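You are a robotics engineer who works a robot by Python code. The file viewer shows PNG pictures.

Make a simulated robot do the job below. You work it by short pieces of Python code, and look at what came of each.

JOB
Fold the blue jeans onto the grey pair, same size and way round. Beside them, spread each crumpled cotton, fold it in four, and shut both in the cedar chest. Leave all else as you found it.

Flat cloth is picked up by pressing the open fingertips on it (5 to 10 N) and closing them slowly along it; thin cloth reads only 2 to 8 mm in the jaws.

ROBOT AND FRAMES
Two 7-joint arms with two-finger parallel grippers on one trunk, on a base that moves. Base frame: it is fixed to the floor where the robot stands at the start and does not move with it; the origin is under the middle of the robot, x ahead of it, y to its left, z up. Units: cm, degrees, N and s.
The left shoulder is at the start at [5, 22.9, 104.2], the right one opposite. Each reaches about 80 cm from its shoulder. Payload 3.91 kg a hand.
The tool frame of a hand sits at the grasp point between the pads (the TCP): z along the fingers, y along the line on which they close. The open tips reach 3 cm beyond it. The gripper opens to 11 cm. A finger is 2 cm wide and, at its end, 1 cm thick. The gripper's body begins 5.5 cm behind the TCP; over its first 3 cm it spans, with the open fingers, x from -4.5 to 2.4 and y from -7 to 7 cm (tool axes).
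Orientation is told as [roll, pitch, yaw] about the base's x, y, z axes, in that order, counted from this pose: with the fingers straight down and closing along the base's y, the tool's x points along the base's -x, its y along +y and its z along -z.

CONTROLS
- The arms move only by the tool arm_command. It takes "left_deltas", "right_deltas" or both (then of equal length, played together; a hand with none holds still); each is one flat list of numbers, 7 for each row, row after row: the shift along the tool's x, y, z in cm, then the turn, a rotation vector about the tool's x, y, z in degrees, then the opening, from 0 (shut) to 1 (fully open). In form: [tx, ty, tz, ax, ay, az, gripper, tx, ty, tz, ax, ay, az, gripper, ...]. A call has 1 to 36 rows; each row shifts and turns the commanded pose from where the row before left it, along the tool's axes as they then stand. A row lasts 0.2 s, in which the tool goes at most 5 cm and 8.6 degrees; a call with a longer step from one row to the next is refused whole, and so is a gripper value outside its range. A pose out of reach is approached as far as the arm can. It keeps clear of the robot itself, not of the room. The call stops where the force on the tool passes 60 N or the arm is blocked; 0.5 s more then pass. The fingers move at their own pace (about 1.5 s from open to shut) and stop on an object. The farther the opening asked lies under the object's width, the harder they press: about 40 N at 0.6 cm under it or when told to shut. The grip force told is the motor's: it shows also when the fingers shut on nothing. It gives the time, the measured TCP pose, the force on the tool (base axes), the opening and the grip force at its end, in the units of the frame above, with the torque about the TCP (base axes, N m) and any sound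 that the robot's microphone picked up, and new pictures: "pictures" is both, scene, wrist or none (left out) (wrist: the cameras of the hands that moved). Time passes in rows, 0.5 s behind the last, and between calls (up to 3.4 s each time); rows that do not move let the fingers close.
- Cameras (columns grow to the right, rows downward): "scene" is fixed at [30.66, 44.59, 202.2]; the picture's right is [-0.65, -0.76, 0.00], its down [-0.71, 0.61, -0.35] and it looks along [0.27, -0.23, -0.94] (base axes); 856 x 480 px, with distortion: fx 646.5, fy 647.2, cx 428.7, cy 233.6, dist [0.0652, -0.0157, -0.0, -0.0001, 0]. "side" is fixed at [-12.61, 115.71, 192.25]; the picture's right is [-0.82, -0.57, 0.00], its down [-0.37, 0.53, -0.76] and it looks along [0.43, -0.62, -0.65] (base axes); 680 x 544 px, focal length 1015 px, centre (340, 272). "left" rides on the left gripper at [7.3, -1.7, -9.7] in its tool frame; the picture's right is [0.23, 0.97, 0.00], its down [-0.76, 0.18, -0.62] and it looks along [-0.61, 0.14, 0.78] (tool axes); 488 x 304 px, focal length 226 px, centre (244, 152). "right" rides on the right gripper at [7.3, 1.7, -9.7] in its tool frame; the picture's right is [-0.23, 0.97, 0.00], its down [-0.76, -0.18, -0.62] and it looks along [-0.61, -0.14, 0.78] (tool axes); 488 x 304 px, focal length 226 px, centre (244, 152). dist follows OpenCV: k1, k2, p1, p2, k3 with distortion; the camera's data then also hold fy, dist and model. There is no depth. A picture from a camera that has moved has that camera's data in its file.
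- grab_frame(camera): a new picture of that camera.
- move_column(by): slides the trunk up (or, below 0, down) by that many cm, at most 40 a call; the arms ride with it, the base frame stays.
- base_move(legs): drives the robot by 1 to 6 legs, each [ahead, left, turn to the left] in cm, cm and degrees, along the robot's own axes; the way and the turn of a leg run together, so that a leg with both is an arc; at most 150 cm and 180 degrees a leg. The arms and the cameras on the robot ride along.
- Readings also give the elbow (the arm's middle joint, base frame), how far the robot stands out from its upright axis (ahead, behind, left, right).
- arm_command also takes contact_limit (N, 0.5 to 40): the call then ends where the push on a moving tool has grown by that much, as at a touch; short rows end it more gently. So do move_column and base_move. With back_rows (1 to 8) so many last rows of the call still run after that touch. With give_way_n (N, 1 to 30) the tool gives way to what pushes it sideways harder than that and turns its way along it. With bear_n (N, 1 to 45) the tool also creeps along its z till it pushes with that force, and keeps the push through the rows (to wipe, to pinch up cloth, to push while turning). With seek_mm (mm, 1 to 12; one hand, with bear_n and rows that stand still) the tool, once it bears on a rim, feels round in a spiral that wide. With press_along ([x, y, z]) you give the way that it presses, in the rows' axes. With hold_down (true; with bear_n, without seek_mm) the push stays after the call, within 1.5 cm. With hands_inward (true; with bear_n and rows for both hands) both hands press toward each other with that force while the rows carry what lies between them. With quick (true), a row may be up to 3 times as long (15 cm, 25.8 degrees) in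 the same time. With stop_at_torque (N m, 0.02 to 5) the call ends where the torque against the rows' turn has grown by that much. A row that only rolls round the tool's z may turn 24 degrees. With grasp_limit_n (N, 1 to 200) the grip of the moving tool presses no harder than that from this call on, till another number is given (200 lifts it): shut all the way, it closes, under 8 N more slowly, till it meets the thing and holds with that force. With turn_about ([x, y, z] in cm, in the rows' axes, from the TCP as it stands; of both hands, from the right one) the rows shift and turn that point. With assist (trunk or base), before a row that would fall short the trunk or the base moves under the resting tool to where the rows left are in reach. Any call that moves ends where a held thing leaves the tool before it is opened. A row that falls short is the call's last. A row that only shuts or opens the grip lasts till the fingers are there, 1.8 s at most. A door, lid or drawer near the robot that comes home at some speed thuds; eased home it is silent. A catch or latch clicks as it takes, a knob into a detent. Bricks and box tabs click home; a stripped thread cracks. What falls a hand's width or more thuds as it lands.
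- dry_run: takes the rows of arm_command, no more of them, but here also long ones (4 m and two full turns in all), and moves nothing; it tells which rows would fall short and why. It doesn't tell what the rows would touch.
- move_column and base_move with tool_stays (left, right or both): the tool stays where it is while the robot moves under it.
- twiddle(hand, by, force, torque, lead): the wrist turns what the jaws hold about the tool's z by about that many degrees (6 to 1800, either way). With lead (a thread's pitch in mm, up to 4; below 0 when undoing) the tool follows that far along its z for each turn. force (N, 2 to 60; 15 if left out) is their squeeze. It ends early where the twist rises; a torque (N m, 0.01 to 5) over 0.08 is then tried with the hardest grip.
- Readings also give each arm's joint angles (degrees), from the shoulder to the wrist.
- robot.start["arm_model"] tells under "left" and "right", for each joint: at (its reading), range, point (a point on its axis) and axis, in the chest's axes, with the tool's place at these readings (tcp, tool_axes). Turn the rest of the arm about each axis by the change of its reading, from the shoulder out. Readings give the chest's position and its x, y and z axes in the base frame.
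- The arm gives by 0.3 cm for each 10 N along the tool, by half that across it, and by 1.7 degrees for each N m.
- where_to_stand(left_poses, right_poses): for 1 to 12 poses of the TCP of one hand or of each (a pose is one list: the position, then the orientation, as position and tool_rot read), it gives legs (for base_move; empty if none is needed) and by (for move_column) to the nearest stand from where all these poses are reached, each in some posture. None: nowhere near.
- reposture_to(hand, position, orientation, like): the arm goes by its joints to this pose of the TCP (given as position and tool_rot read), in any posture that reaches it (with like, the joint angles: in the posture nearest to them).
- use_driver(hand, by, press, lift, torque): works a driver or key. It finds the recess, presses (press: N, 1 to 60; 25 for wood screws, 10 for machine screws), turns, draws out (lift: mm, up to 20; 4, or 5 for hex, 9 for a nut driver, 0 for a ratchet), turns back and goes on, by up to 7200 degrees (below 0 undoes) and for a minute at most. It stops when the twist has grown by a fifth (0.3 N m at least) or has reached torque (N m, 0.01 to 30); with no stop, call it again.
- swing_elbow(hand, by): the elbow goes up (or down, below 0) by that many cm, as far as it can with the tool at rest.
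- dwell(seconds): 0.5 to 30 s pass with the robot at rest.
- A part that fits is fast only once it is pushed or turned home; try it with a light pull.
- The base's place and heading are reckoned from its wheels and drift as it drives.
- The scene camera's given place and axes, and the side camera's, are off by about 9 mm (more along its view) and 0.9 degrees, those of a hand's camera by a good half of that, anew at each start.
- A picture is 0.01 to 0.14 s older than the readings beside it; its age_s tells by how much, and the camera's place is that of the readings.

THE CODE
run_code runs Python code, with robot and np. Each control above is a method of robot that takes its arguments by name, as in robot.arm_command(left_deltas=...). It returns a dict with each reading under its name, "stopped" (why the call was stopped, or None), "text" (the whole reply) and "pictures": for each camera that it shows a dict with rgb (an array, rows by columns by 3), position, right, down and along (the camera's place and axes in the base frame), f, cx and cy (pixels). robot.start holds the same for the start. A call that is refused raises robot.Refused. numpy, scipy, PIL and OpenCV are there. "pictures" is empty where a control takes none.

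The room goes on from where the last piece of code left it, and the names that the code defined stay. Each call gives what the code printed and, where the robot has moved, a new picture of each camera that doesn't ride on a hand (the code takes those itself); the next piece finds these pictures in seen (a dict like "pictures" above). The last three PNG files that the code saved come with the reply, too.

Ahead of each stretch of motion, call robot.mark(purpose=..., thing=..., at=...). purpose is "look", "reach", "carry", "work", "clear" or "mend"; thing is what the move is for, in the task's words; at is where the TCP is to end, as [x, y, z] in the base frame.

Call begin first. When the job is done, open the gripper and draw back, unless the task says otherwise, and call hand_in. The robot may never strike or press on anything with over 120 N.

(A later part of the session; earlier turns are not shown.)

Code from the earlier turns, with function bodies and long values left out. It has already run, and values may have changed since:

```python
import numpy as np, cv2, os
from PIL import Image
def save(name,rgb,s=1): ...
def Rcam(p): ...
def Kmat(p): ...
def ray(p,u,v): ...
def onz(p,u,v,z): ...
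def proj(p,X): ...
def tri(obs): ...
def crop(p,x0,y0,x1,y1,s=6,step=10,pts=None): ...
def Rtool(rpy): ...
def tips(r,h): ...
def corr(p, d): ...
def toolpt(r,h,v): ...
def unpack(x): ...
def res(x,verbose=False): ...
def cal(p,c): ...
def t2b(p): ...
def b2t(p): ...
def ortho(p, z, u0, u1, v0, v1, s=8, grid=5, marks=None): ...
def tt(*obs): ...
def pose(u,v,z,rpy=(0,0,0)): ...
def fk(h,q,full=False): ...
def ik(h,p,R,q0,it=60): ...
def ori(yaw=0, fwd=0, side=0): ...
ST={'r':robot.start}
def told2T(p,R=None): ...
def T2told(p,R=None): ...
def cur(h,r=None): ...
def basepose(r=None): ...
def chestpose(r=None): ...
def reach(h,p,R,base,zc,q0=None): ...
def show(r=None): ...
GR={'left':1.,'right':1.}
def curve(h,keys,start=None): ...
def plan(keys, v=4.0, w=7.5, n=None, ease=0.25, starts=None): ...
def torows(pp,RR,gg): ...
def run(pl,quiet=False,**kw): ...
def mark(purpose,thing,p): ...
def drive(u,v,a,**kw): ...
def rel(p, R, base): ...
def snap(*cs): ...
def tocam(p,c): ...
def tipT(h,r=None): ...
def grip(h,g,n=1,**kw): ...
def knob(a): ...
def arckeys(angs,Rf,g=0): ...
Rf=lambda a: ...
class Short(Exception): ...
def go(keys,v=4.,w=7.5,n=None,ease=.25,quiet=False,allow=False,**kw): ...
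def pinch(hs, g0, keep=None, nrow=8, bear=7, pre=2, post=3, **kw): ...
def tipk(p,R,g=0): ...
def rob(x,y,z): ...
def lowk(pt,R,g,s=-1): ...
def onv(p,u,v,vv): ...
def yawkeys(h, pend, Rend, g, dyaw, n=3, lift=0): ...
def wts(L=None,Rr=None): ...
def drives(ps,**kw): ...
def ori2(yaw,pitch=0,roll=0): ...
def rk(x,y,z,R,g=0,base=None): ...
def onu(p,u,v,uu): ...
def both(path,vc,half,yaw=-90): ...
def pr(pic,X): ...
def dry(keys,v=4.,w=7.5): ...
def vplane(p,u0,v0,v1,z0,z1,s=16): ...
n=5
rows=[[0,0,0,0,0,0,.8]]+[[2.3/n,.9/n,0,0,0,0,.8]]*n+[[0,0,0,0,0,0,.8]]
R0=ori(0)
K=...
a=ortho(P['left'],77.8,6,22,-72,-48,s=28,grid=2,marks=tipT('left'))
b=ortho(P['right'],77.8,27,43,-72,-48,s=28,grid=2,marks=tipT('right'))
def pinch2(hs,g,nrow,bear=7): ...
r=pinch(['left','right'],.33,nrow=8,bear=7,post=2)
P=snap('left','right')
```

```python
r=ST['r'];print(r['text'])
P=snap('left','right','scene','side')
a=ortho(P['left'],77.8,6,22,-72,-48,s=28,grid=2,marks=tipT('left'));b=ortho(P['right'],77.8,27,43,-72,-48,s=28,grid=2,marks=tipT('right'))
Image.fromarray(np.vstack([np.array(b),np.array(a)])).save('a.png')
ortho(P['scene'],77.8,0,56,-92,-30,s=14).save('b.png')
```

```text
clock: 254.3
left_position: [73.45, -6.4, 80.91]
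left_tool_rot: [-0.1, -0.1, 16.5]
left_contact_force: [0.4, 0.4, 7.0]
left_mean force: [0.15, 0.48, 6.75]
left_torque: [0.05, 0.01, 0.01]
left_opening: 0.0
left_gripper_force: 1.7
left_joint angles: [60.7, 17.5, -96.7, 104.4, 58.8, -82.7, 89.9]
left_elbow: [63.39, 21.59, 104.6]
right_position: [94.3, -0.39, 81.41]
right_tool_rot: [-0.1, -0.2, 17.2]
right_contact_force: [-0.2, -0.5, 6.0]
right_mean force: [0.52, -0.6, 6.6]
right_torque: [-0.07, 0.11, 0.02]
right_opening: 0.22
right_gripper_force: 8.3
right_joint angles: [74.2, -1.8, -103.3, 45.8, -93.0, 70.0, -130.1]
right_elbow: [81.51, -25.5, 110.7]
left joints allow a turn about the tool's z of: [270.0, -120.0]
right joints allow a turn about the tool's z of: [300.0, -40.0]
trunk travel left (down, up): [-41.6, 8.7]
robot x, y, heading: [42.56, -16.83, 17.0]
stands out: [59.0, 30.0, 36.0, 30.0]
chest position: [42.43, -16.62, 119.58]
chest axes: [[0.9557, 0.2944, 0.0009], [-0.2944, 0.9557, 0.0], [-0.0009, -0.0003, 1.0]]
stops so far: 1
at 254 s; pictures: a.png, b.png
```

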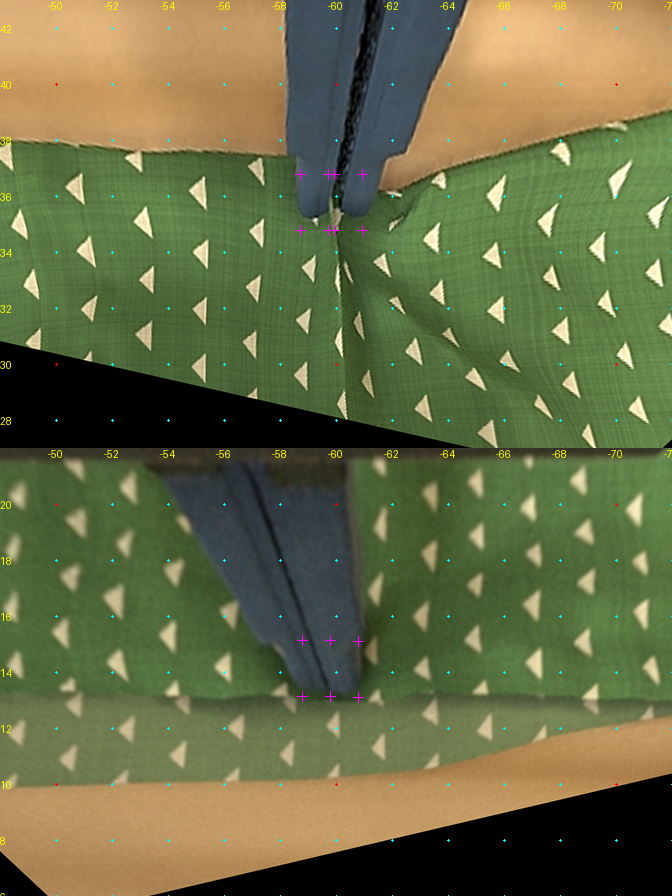

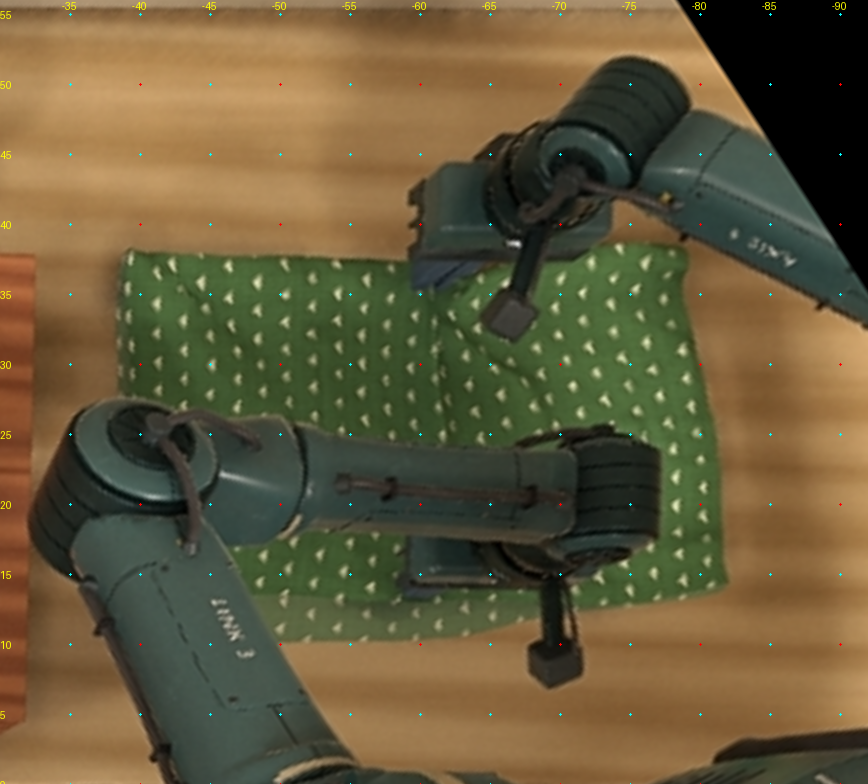

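```python
mark('mend','green cotton',(14.6,-59.8,81))
r=robot.arm_command(left_deltas=[0,0,-.9,0,0,0,0, -.25,0,0,0,0,0,.25, -.25,0,0,0,0,0,.5, 0,0,.4,0,0,0,.5],right_deltas=[0,0,0,0,0,0,0]*4);ST['r']=r;show(r);GR['left']=.5
r=pinch(['left'],.5,nrow=10,bear=9,post=3)
P=snap('left','right')
save('a.png',np.hstack([P['left']['rgb'],P['right']['rgb']]),2)
```

```text
t 255.3 stopped: None base [-18.6 -60.2   0.3] chest z 119.58
  left [ 14.57 -59.72  81.19] z [ 0. -0. -1.] y [ 0.  1. -0.] F [ 0.2 -0.2  0.2] open 5.46 grip 0.0 q [61.0, 17.7, -96.2, 104.1, 59.2, -83.0, 89.2] elb [ 12. -29. 105.]
  right [ 35.75 -59.84  81.41] z [ 0. -0. -1.] y [-0.01  1.   -0.  ] F [-0.3 -0.4  6.2] open 0.22 grip 8.0 q [74.2, -1.8, -103.2, 45.8, -93.0, 70.0, -130.1] elb [ 16. -80. 111.]
  left joints allow a turn about the tool's z of [270.0, -120.0]
  right joints allow a turn about the tool's z of [300.0, -40.0]
  stops so far 1
t 260.3 stopped: None base [-18.6 -60.2   0.3] chest z 119.59
  left [ 14.64 -59.81  80.89] z [ 0. -0. -1.] y [ 0.01  1.   -0.  ] F [1.3 0.5 8.8] open 1.04 grip 33.6 q [60.6, 17.4, -96.2, 103.5, 58.8, -82.8, 88.8] elb [ 12. -30. 105.]
  right [ 35.74 -59.83  81.41] z [ 0. -0. -1.] y [-0.01  1.   -0.  ] F [-0.1 -0.3  6.1] open 0.22 grip 7.9 q [74.2, -1.8, -103.2, 45.8, -93.0, 70.0, -130.1] elb [ 16. -80. 111.]
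  left_mean force [0.27, 0.51, 8.5]
  right_mean force [0.16, -0.31, 6.05]
  left joints allow a turn about the tool's z of [270.0, -120.0]
  stops so far 1
at 260 s; pictures: scene, side, a.png
```

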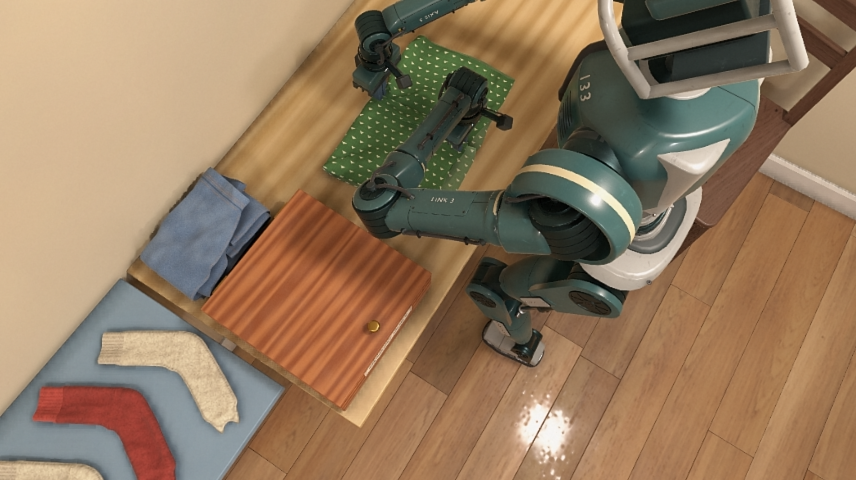

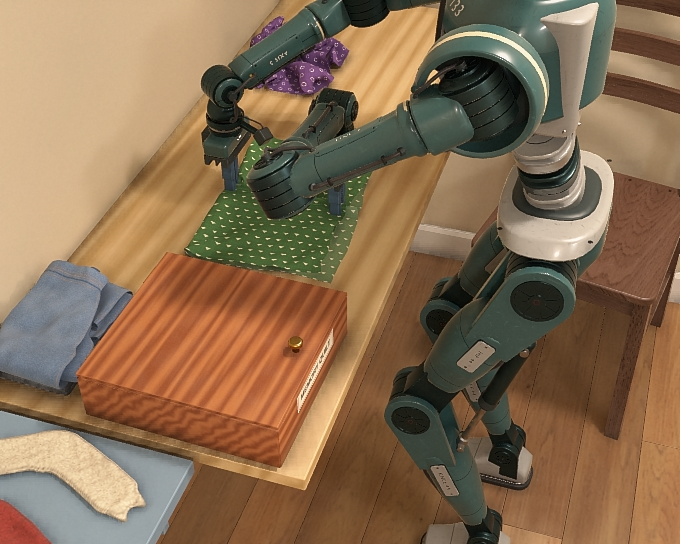

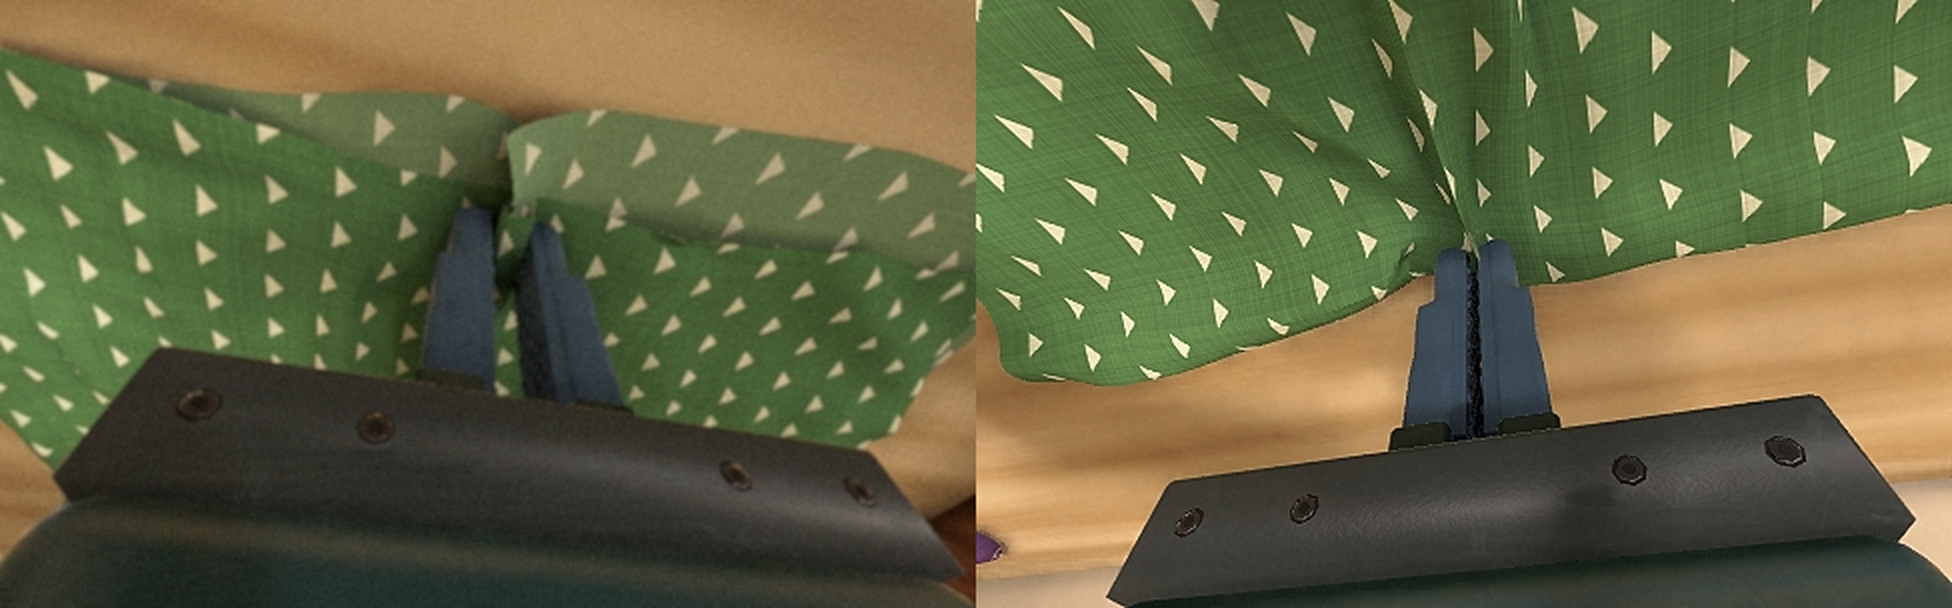

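```python
r=robot.arm_command(right_deltas=[0,0,0,0,0,0,0]*2,grasp_limit_n=40);ST['r']=r;show(r)
if r['right_gripper_force']<20:
    r=robot.arm_command(right_deltas=[0,0,0,0,0,0,.085, 0,0,0,0,0,0,0, 0,0,0,0,0,0,0],grasp_limit_n=200);ST['r']=r;show(r)
P=snap('left','right')
save('a.png',np.hstack([P['left']['rgb'],P['right']['rgb']]),2)
```

```text
t 260.8 stopped: None base [-18.6 -60.2   0.3] chest z 119.59
  left [ 14.64 -59.81  80.89] z [ 0. -0. -1.] y [ 0.01  1.   -0.  ] F [1.3 0.4 8.9] open 1.04 grip 33.3 q [60.6, 17.4, -96.2, 103.5, 58.8, -82.8, 88.8] elb [ 12. -30. 105.]
  right [ 35.74 -59.83  81.41] z [ 0. -0. -1.] y [-0.01  1.   -0.  ] F [ 0.  -0.3  6.1] open 0.22 grip 8.4 q [74.2, -1.8, -103.2, 45.8, -93.0, 70.0, -130.1] elb [ 16. -80. 111.]
  left_mean force [1.18, 0.76, 8.74]
  right_mean force [0.07, -0.37, 6.07]
  right joints allow a turn about the tool's z of [300.0, -40.0]
  stops so far 1
t 267.4 stopped: None base [-18.6 -60.2   0.3] chest z 119.58
  left [ 14.65 -59.81  80.89] z [ 0. -0. -1.] y [ 0.01  1.   -0.  ] F [1.1 0.5 9.2] open 1.04 grip 33.8 q [60.6, 17.4, -96.2, 103.5, 58.9, -82.8, 88.8] elb [ 12. -30. 105.]
  right [ 35.74 -59.82  81.43] z [ 0.  0. -1.] y [-0.01  1.    0.  ] F [0.  0.4 1.4] open 0.2 grip 20.3 q [74.2, -1.7, -103.2, 46.0, -93.0, 70.0, -130.0] elb [ 16. -80. 111.]
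  left_mean force [0.83, 0.73, 9.05]
  right_mean force [-0.05, 0.5, 1.28]
  right joints allow a turn about the tool's z of [300.0, -40.0]
  stops so far 1
at 267 s; pictures: scene, side, a.png
```

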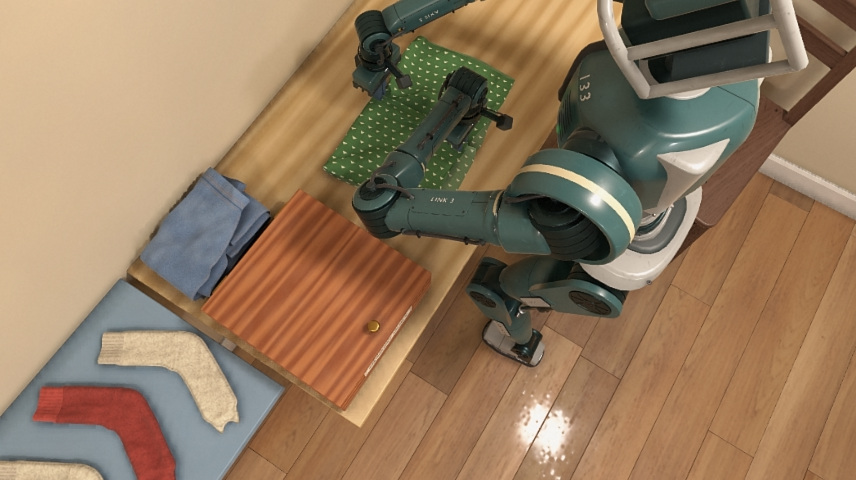

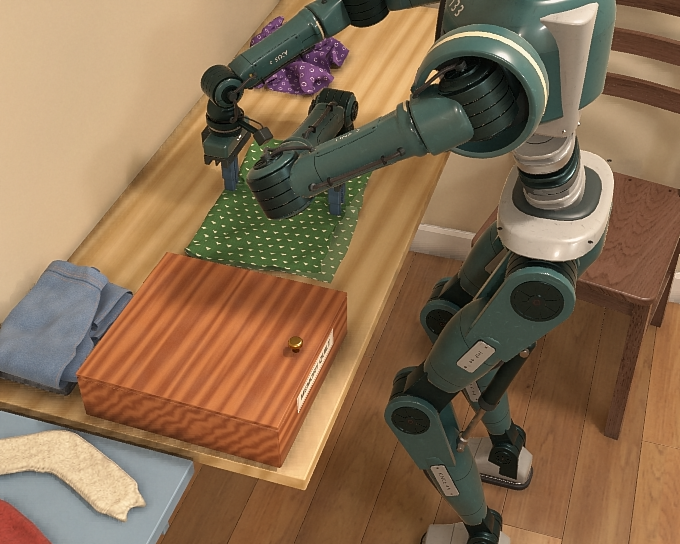

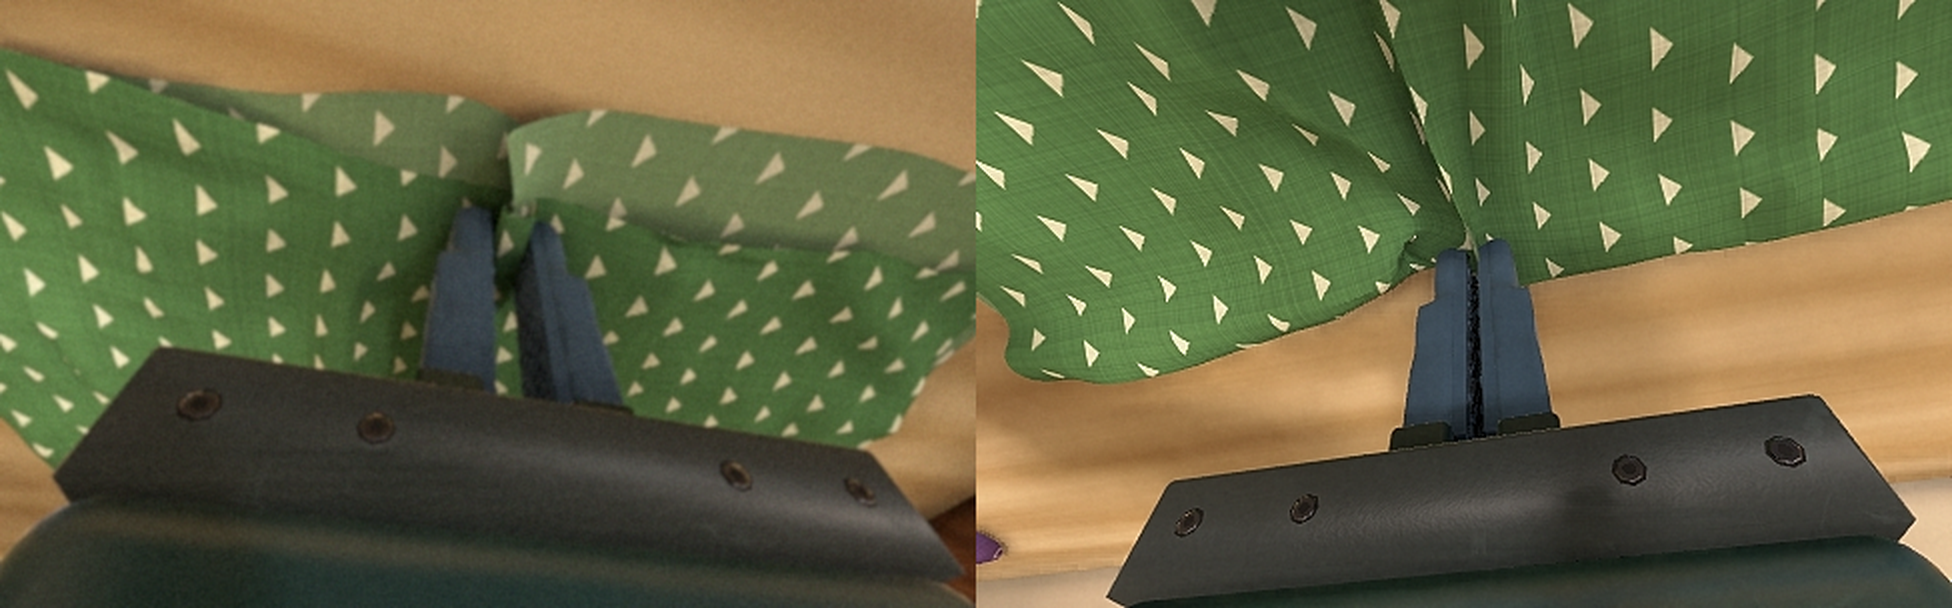

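```python
GR['left']=GR['right']=0.
def inline(path,sep,fwd=(0,0)):
    # path: (u of the near hand, v, z, side lean)
    return {'left':[tipk([u,v,z],ori(0,fwd[0],s)) for u,v,z,s in path],'right':[tipk([u+sep,v,z],ori(0,fwd[1],s)) for u,v,z,s in path]}
mark('work','green cotton',(11,-73,108))
up2=[(14.3,-60.3,85,0),(12.8,-64,96,0),(11,-74,105.5,0)]
dn2=[(11,-73,101.5,-3),(11,-65,93.3,-6),(11,-56,84.5,-9),(11,-52.5,81,-10),(11,-51,79.4,-10)]
dry(inline(up2+dn2,21.2))
go(inline(up2,21.2),v=2.8,ease=.35)
P=snap('left','right','scene','side')
save('a.png',np.hstack([P['left']['rgb'],P['right']['rgb']]),2)
crop(P['side'],200,0,440,240,s=4,step=20).save('b.png')
crop(P['scene'],360,0,600,200,s=4,step=20).save('c.png')
```

```text
25 right hand would fall short: row 24 (row 24: joint 2 at its end (1 is at the shoulder); short by 0.7 cm and 0.0 degrees; the last pose is in reach with the trunk moved by -5.0 cm; with assist the robot looks for a place from which the rows are in reach)
t 271.4 stopped: None base [-18.6 -60.2   0.3] chest z 119.21
  left [ 11.22 -74.   108.08] z [-0.01  0.   -1.  ] y [-0.01  1.    0.  ] F [ 0.5  0.2 -0.1] open 1.0 grip 32.3 q [95.3, -9.8, -80.0, 93.4, 96.2, -98.7, 104.2] elb [ 16. -44. 122.]
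  right [ 32.09 -74.09 108.16] z [-0.  0. -1.] y [-0.  1.  0.] F [ 0.4  0.4 -0.1] open 0.2 grip 20.6 q [101.3, 31.7, -92.0, 86.8, -80.3, 94.3, -124.3] elb [ 14. -97. 125.]
  left joints allow a turn about the tool's z of [270.0, -70.0]
  right joints allow a turn about the tool's z of [300.0, -40.0]
  stops so far 1
at 272 s; pictures: scene, side, a.png, b.png, c.png
```

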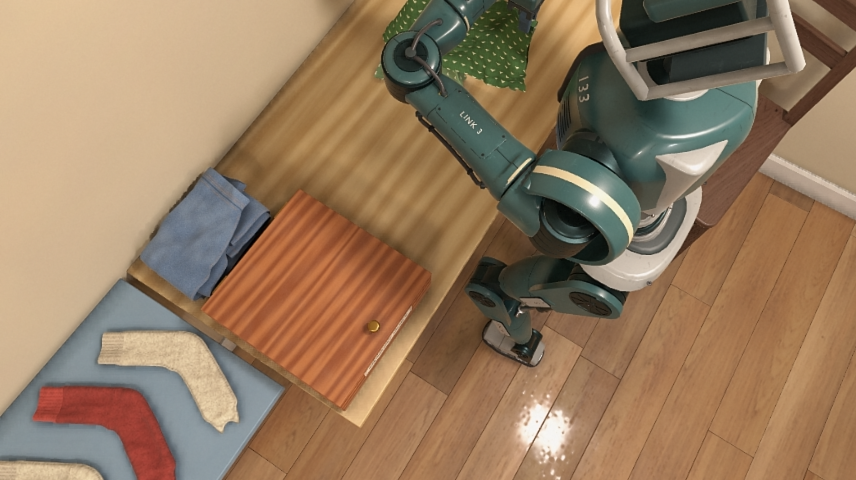

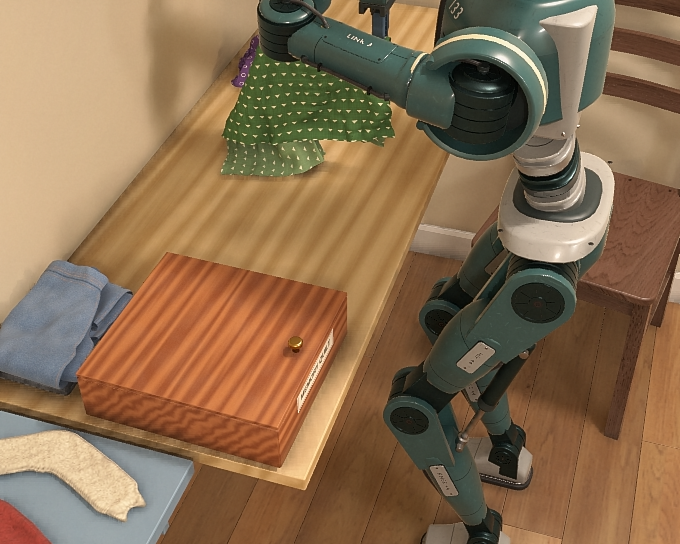

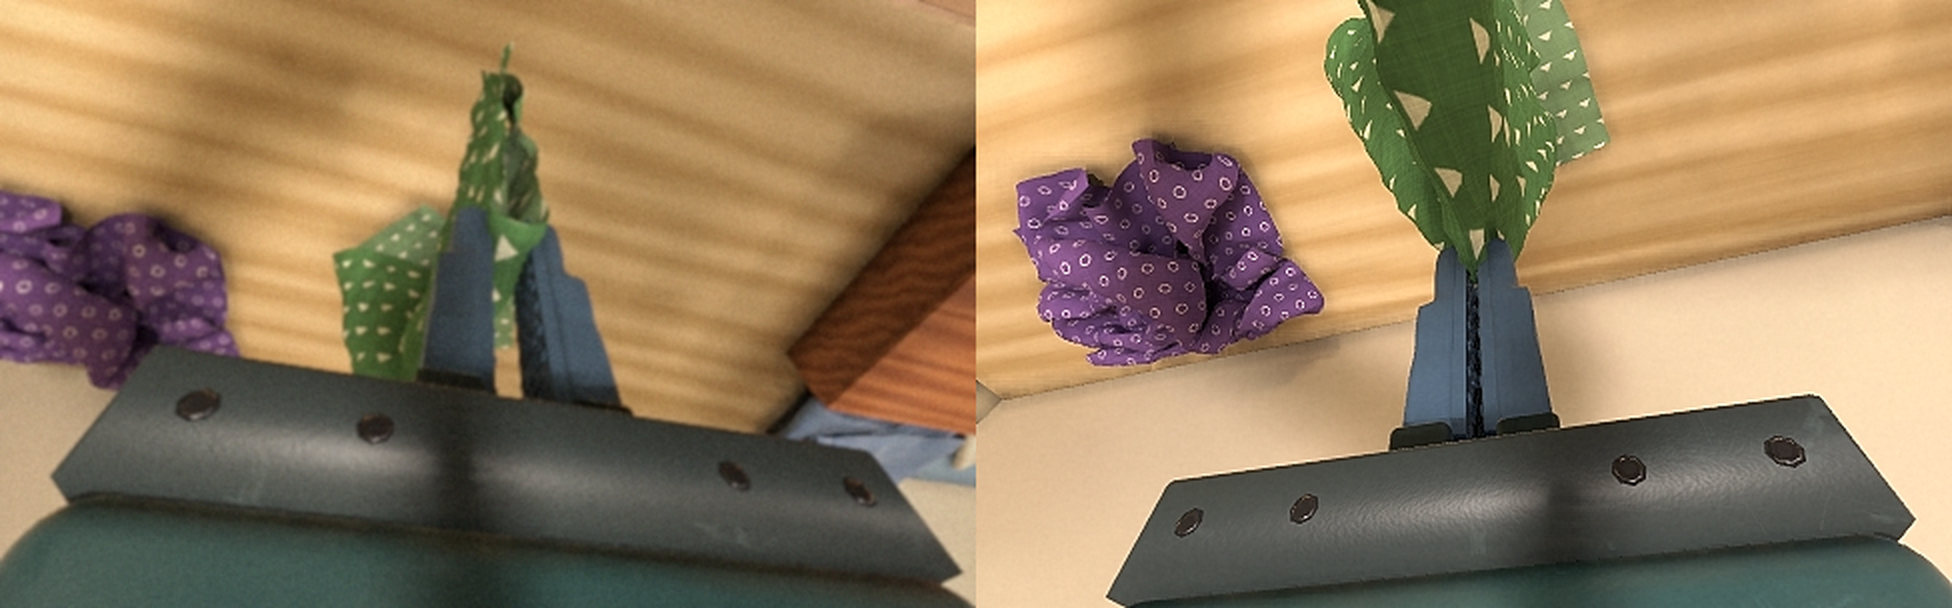

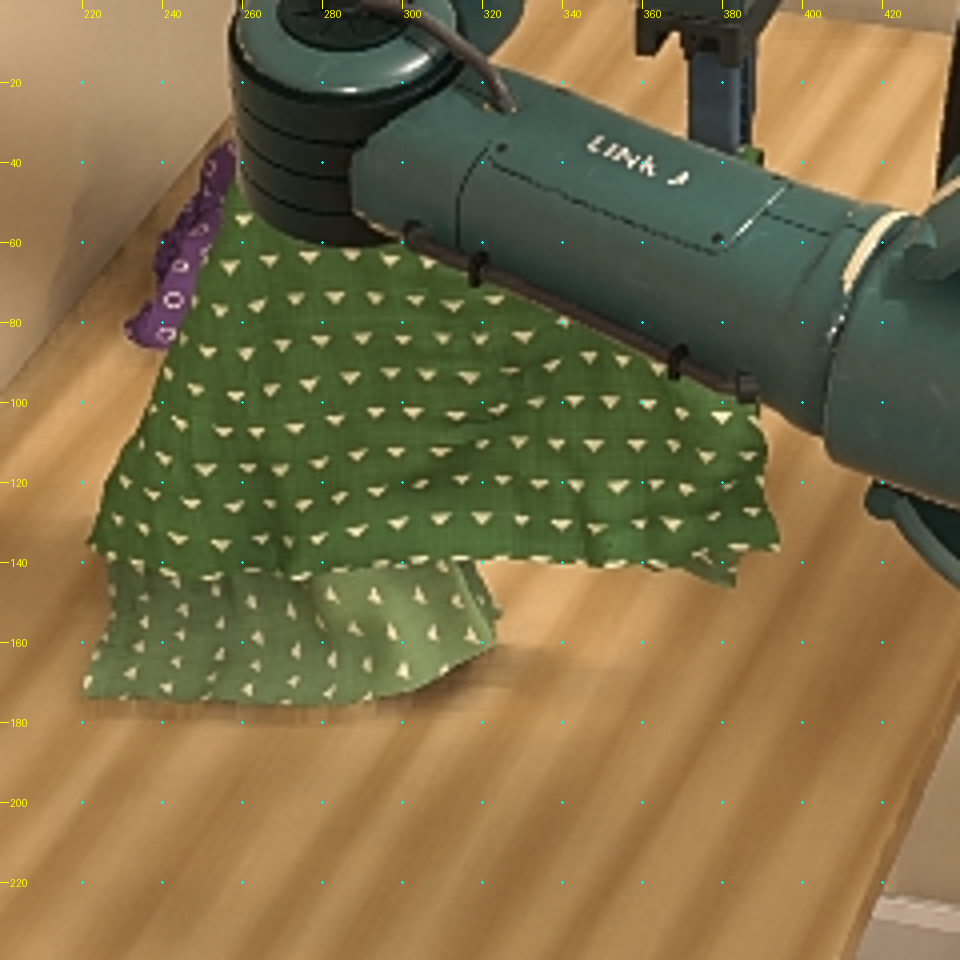

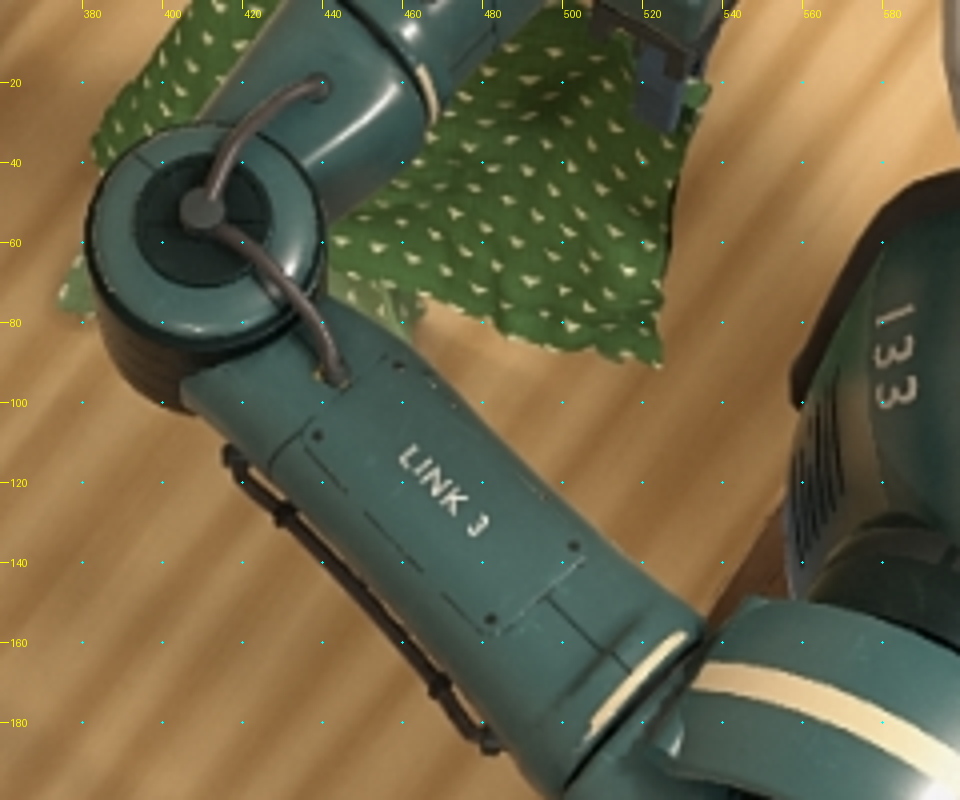

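```python
crop(P['left'],140,10,310,200,s=5,step=20).save('a.png')
crop(P['right'],150,0,340,150,s=5,step=20).save('b.png')
crop(P['side'],210,120,340,190,s=9,step=10).save('c.png')
for n,a in(('cornerB left',(221,173)),('b1',(262,176)),('b2',(292,174)),('b3',(323,160)),('b4',(325,153))):
    print(n,onz(P['side'],*a,77.8) , b2t(onz(P['side'],*a,77.8)))
print(tt((P['side'],220.5,174),(P['scene'],374,76)),tt((P['side'],220.5,174),(P['right'],316,73)))
```

```text
cornerB left [99.78362152 -3.78863547 77.8       ] [ 39.92808751 -64.16887449  77.8       ]
b1 [92.56262083 -7.47170579 77.8       ] [ 31.95328161 -65.62157158  77.8       ]
b2 [ 88.15154057 -11.26336254  77.8       ] [ 26.63867725 -67.98573538  77.8       ]
b3 [ 85.92695088 -18.51151846  77.8       ] [ 22.42508136 -74.28892293  77.8       ]
b4 [ 87.01216786 -20.72640086  77.8       ] [ 22.82805683 -76.72223562  77.8       ]
(array([ 40. , -64. ,  77.6]), [0.03, 0.03]) (array([ 39.9, -63.4,  78.2]), [0.24, 0.24])
at 272 s; pictures: a.png, b.png, c.png
```

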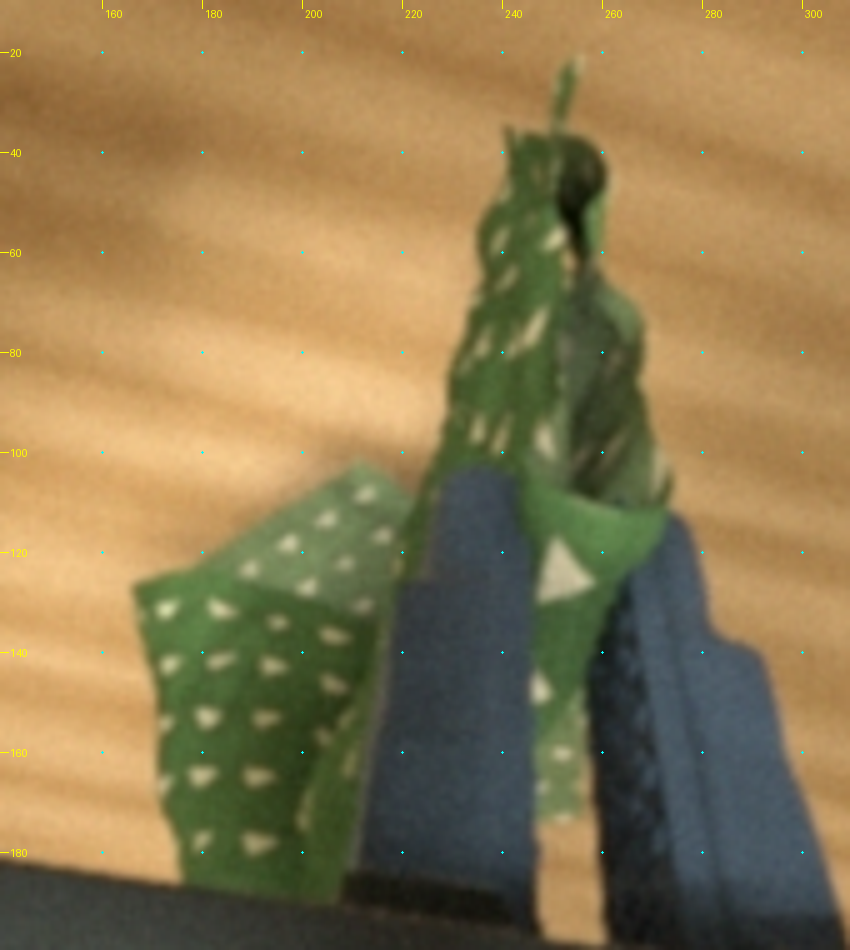

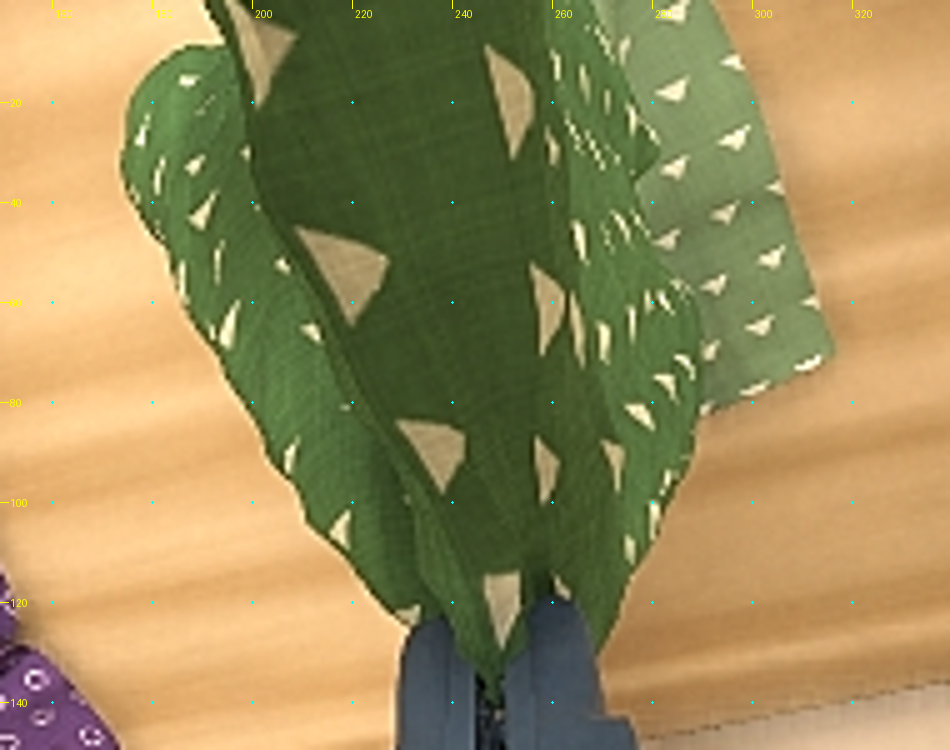

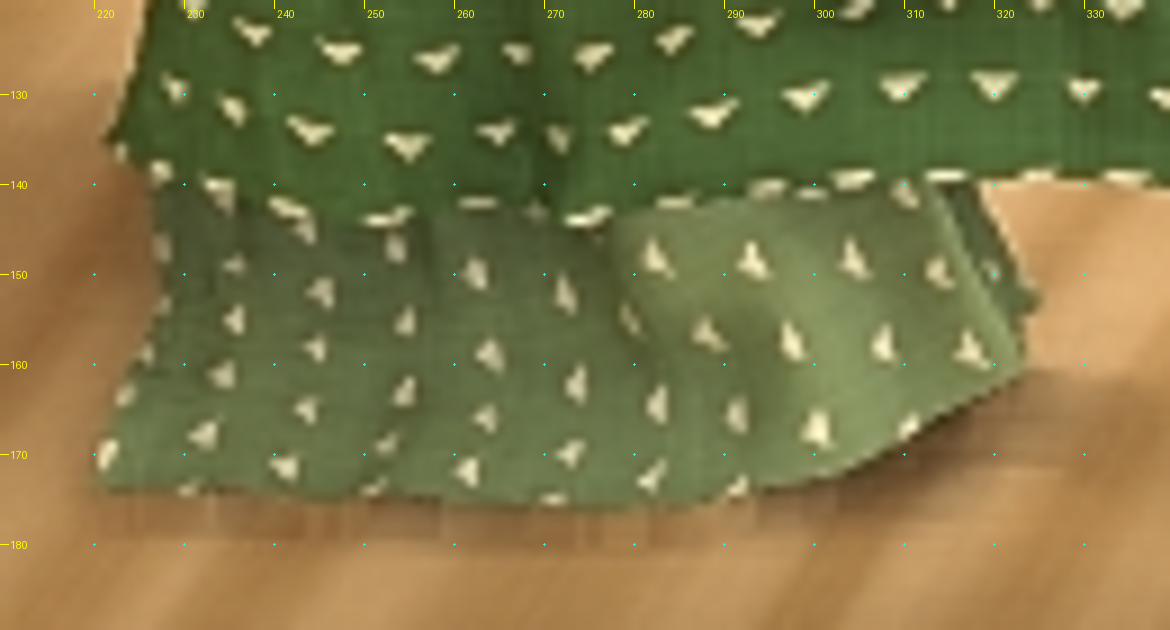

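```python
ortho(P['left'],77.8,10,56,-125,-55,s=15,grid=5).save('a.png')
ortho(P['right'],77.8,20,58,-125,-55,s=15,grid=5).save('b.png')
for a in((167,127),(212,102),(180,122),(177,185)):
    o,d=ray(P['left'],*a);print(a,[b2t(onz(P['left'],*a,z)).round(1) for z in(77.8,81,84)])
for a in((174,30),(190,8)):
    print(a,[b2t(onz(P['right'],*a,z)).round(1) for z in(77.8,81,84,87)])
```

```text
(167, 127) [array([ 31.7, -85.4,  77.8]), array([ 29.5, -84.7,  81. ]), array([ 27.4, -84. ,  84. ])]
(212, 102) [array([ 24. , -77.3,  77.8]), array([ 22.4, -77.2,  81. ]), array([ 21. , -77.1,  84. ])]
(180, 122) [array([ 29.9, -82.9,  77.8]), array([ 27.8, -82.4,  81. ]), array([ 25.9, -81.9,  84. ])]
(177, 185) [array([ 48.4, -82.4,  77.8]), array([ 44.9, -81.9,  81. ]), array([ 41.6, -81.4,  84. ])]
(174, 30) [array([ 28.2, -84.9,  77.8]), array([ 27.9, -83.9,  81. ]), array([ 27.5, -83. ,  84. ]), array([ 27.2, -82.1,  87. ])]
(190, 8) [array([ 26. , -81.4,  77.8]), array([ 25.8, -80.7,  81. ]), array([ 25.7, -80. ,  84. ]), array([ 25.5, -79.3,  87. ])]
at 272 s; pictures: a.png, b.png
```

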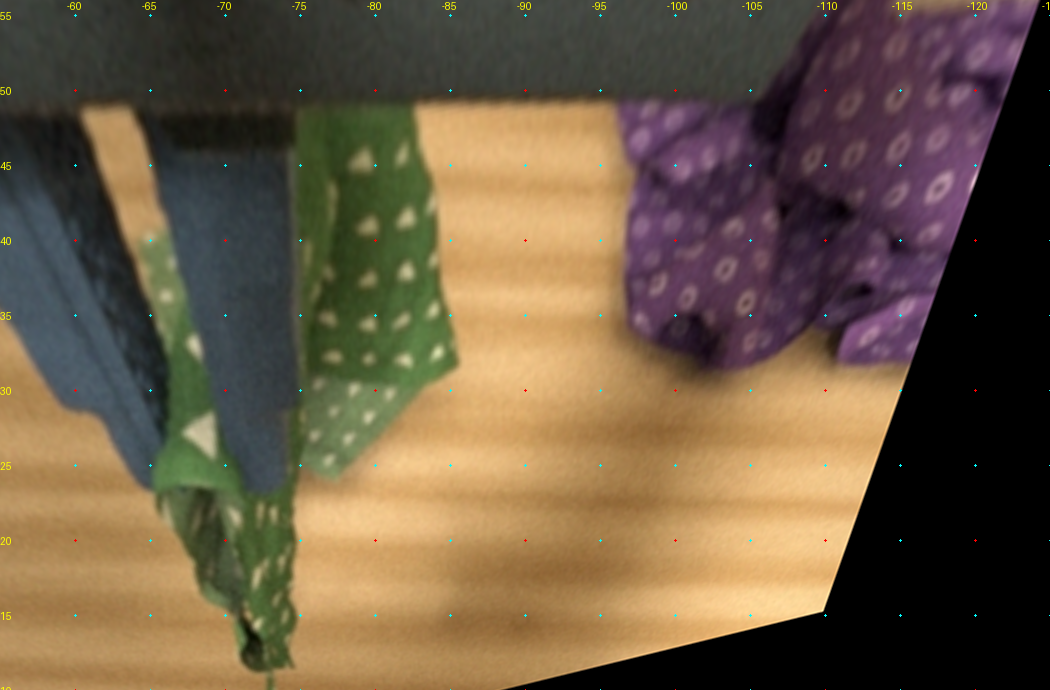

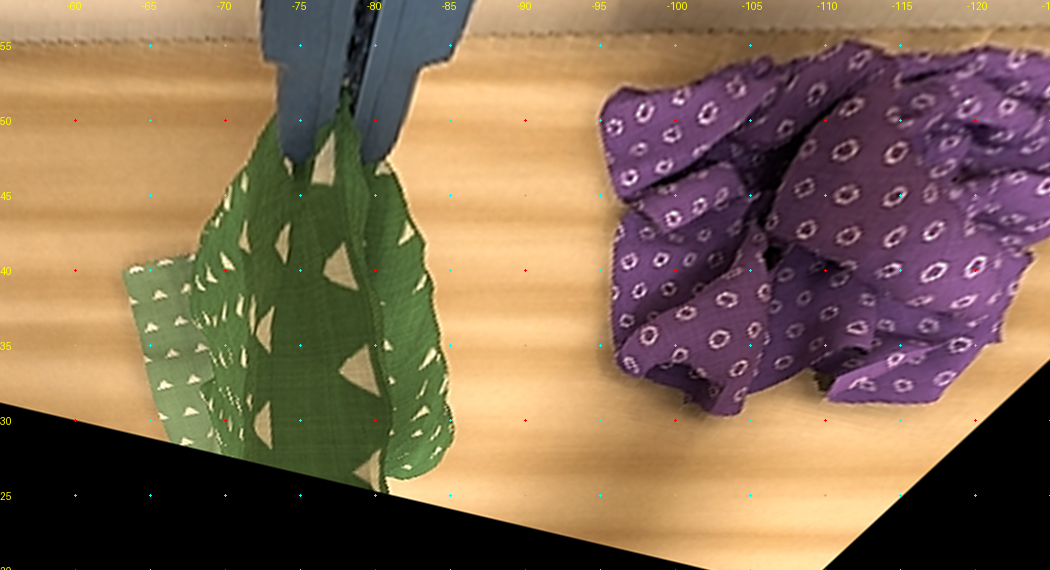

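```python
mark('mend','green cotton',(8.5,-53.5,82.5))
dn2=[(10.7,-72.5,101.5,-2),(9.8,-65.5,93.3,-4),(9,-57.5,84.8,-5),(8.6,-54.3,81.2,-5),(8.5,-53.2,79.6,-5)]
go(inline(dn2,21.0),v=2.8,ease=.25)
P=snap('left','right','scene','side')
ortho(P['scene'],77.8,0,56,-97,-35,s=14).save('a.png')
ortho(P['side'],77.8,0,56,-97,-35,s=14).save('b.png')
save('c.png',np.hstack([P['left']['rgb'],P['right']['rgb']]),2)
```

```text
t 275.1 stopped: None base [-18.6 -60.2   0.3] chest z 119.22
  left [  8.51 -52.9   82.53] z [-0.   -0.09 -1.  ] y [ 0.    1.   -0.09] F [ 0.6 -0.2  0.1] open 1.0 grip 32.4 q [70.0, 32.7, -109.3, 125.6, 57.3, -72.0, 99.1] elb [ 11. -22. 109.]
  right [ 29.65 -52.99  82.52] z [ 0.   -0.09 -1.  ] y [ 0.01  1.   -0.09] F [ 0.5 -0.   1.6] open 0.2 grip 20.5 q [75.2, -9.3, -104.5, 52.6, -97.0, 76.1, -113.9] elb [ 16. -76. 111.]
  left joints allow a turn about the tool's z of [300.0, -120.0]
  right joints allow a turn about the tool's z of [290.0, -50.0]
  stops so far 1
at 275 s; pictures: scene, side, a.png, b.png, c.png
```

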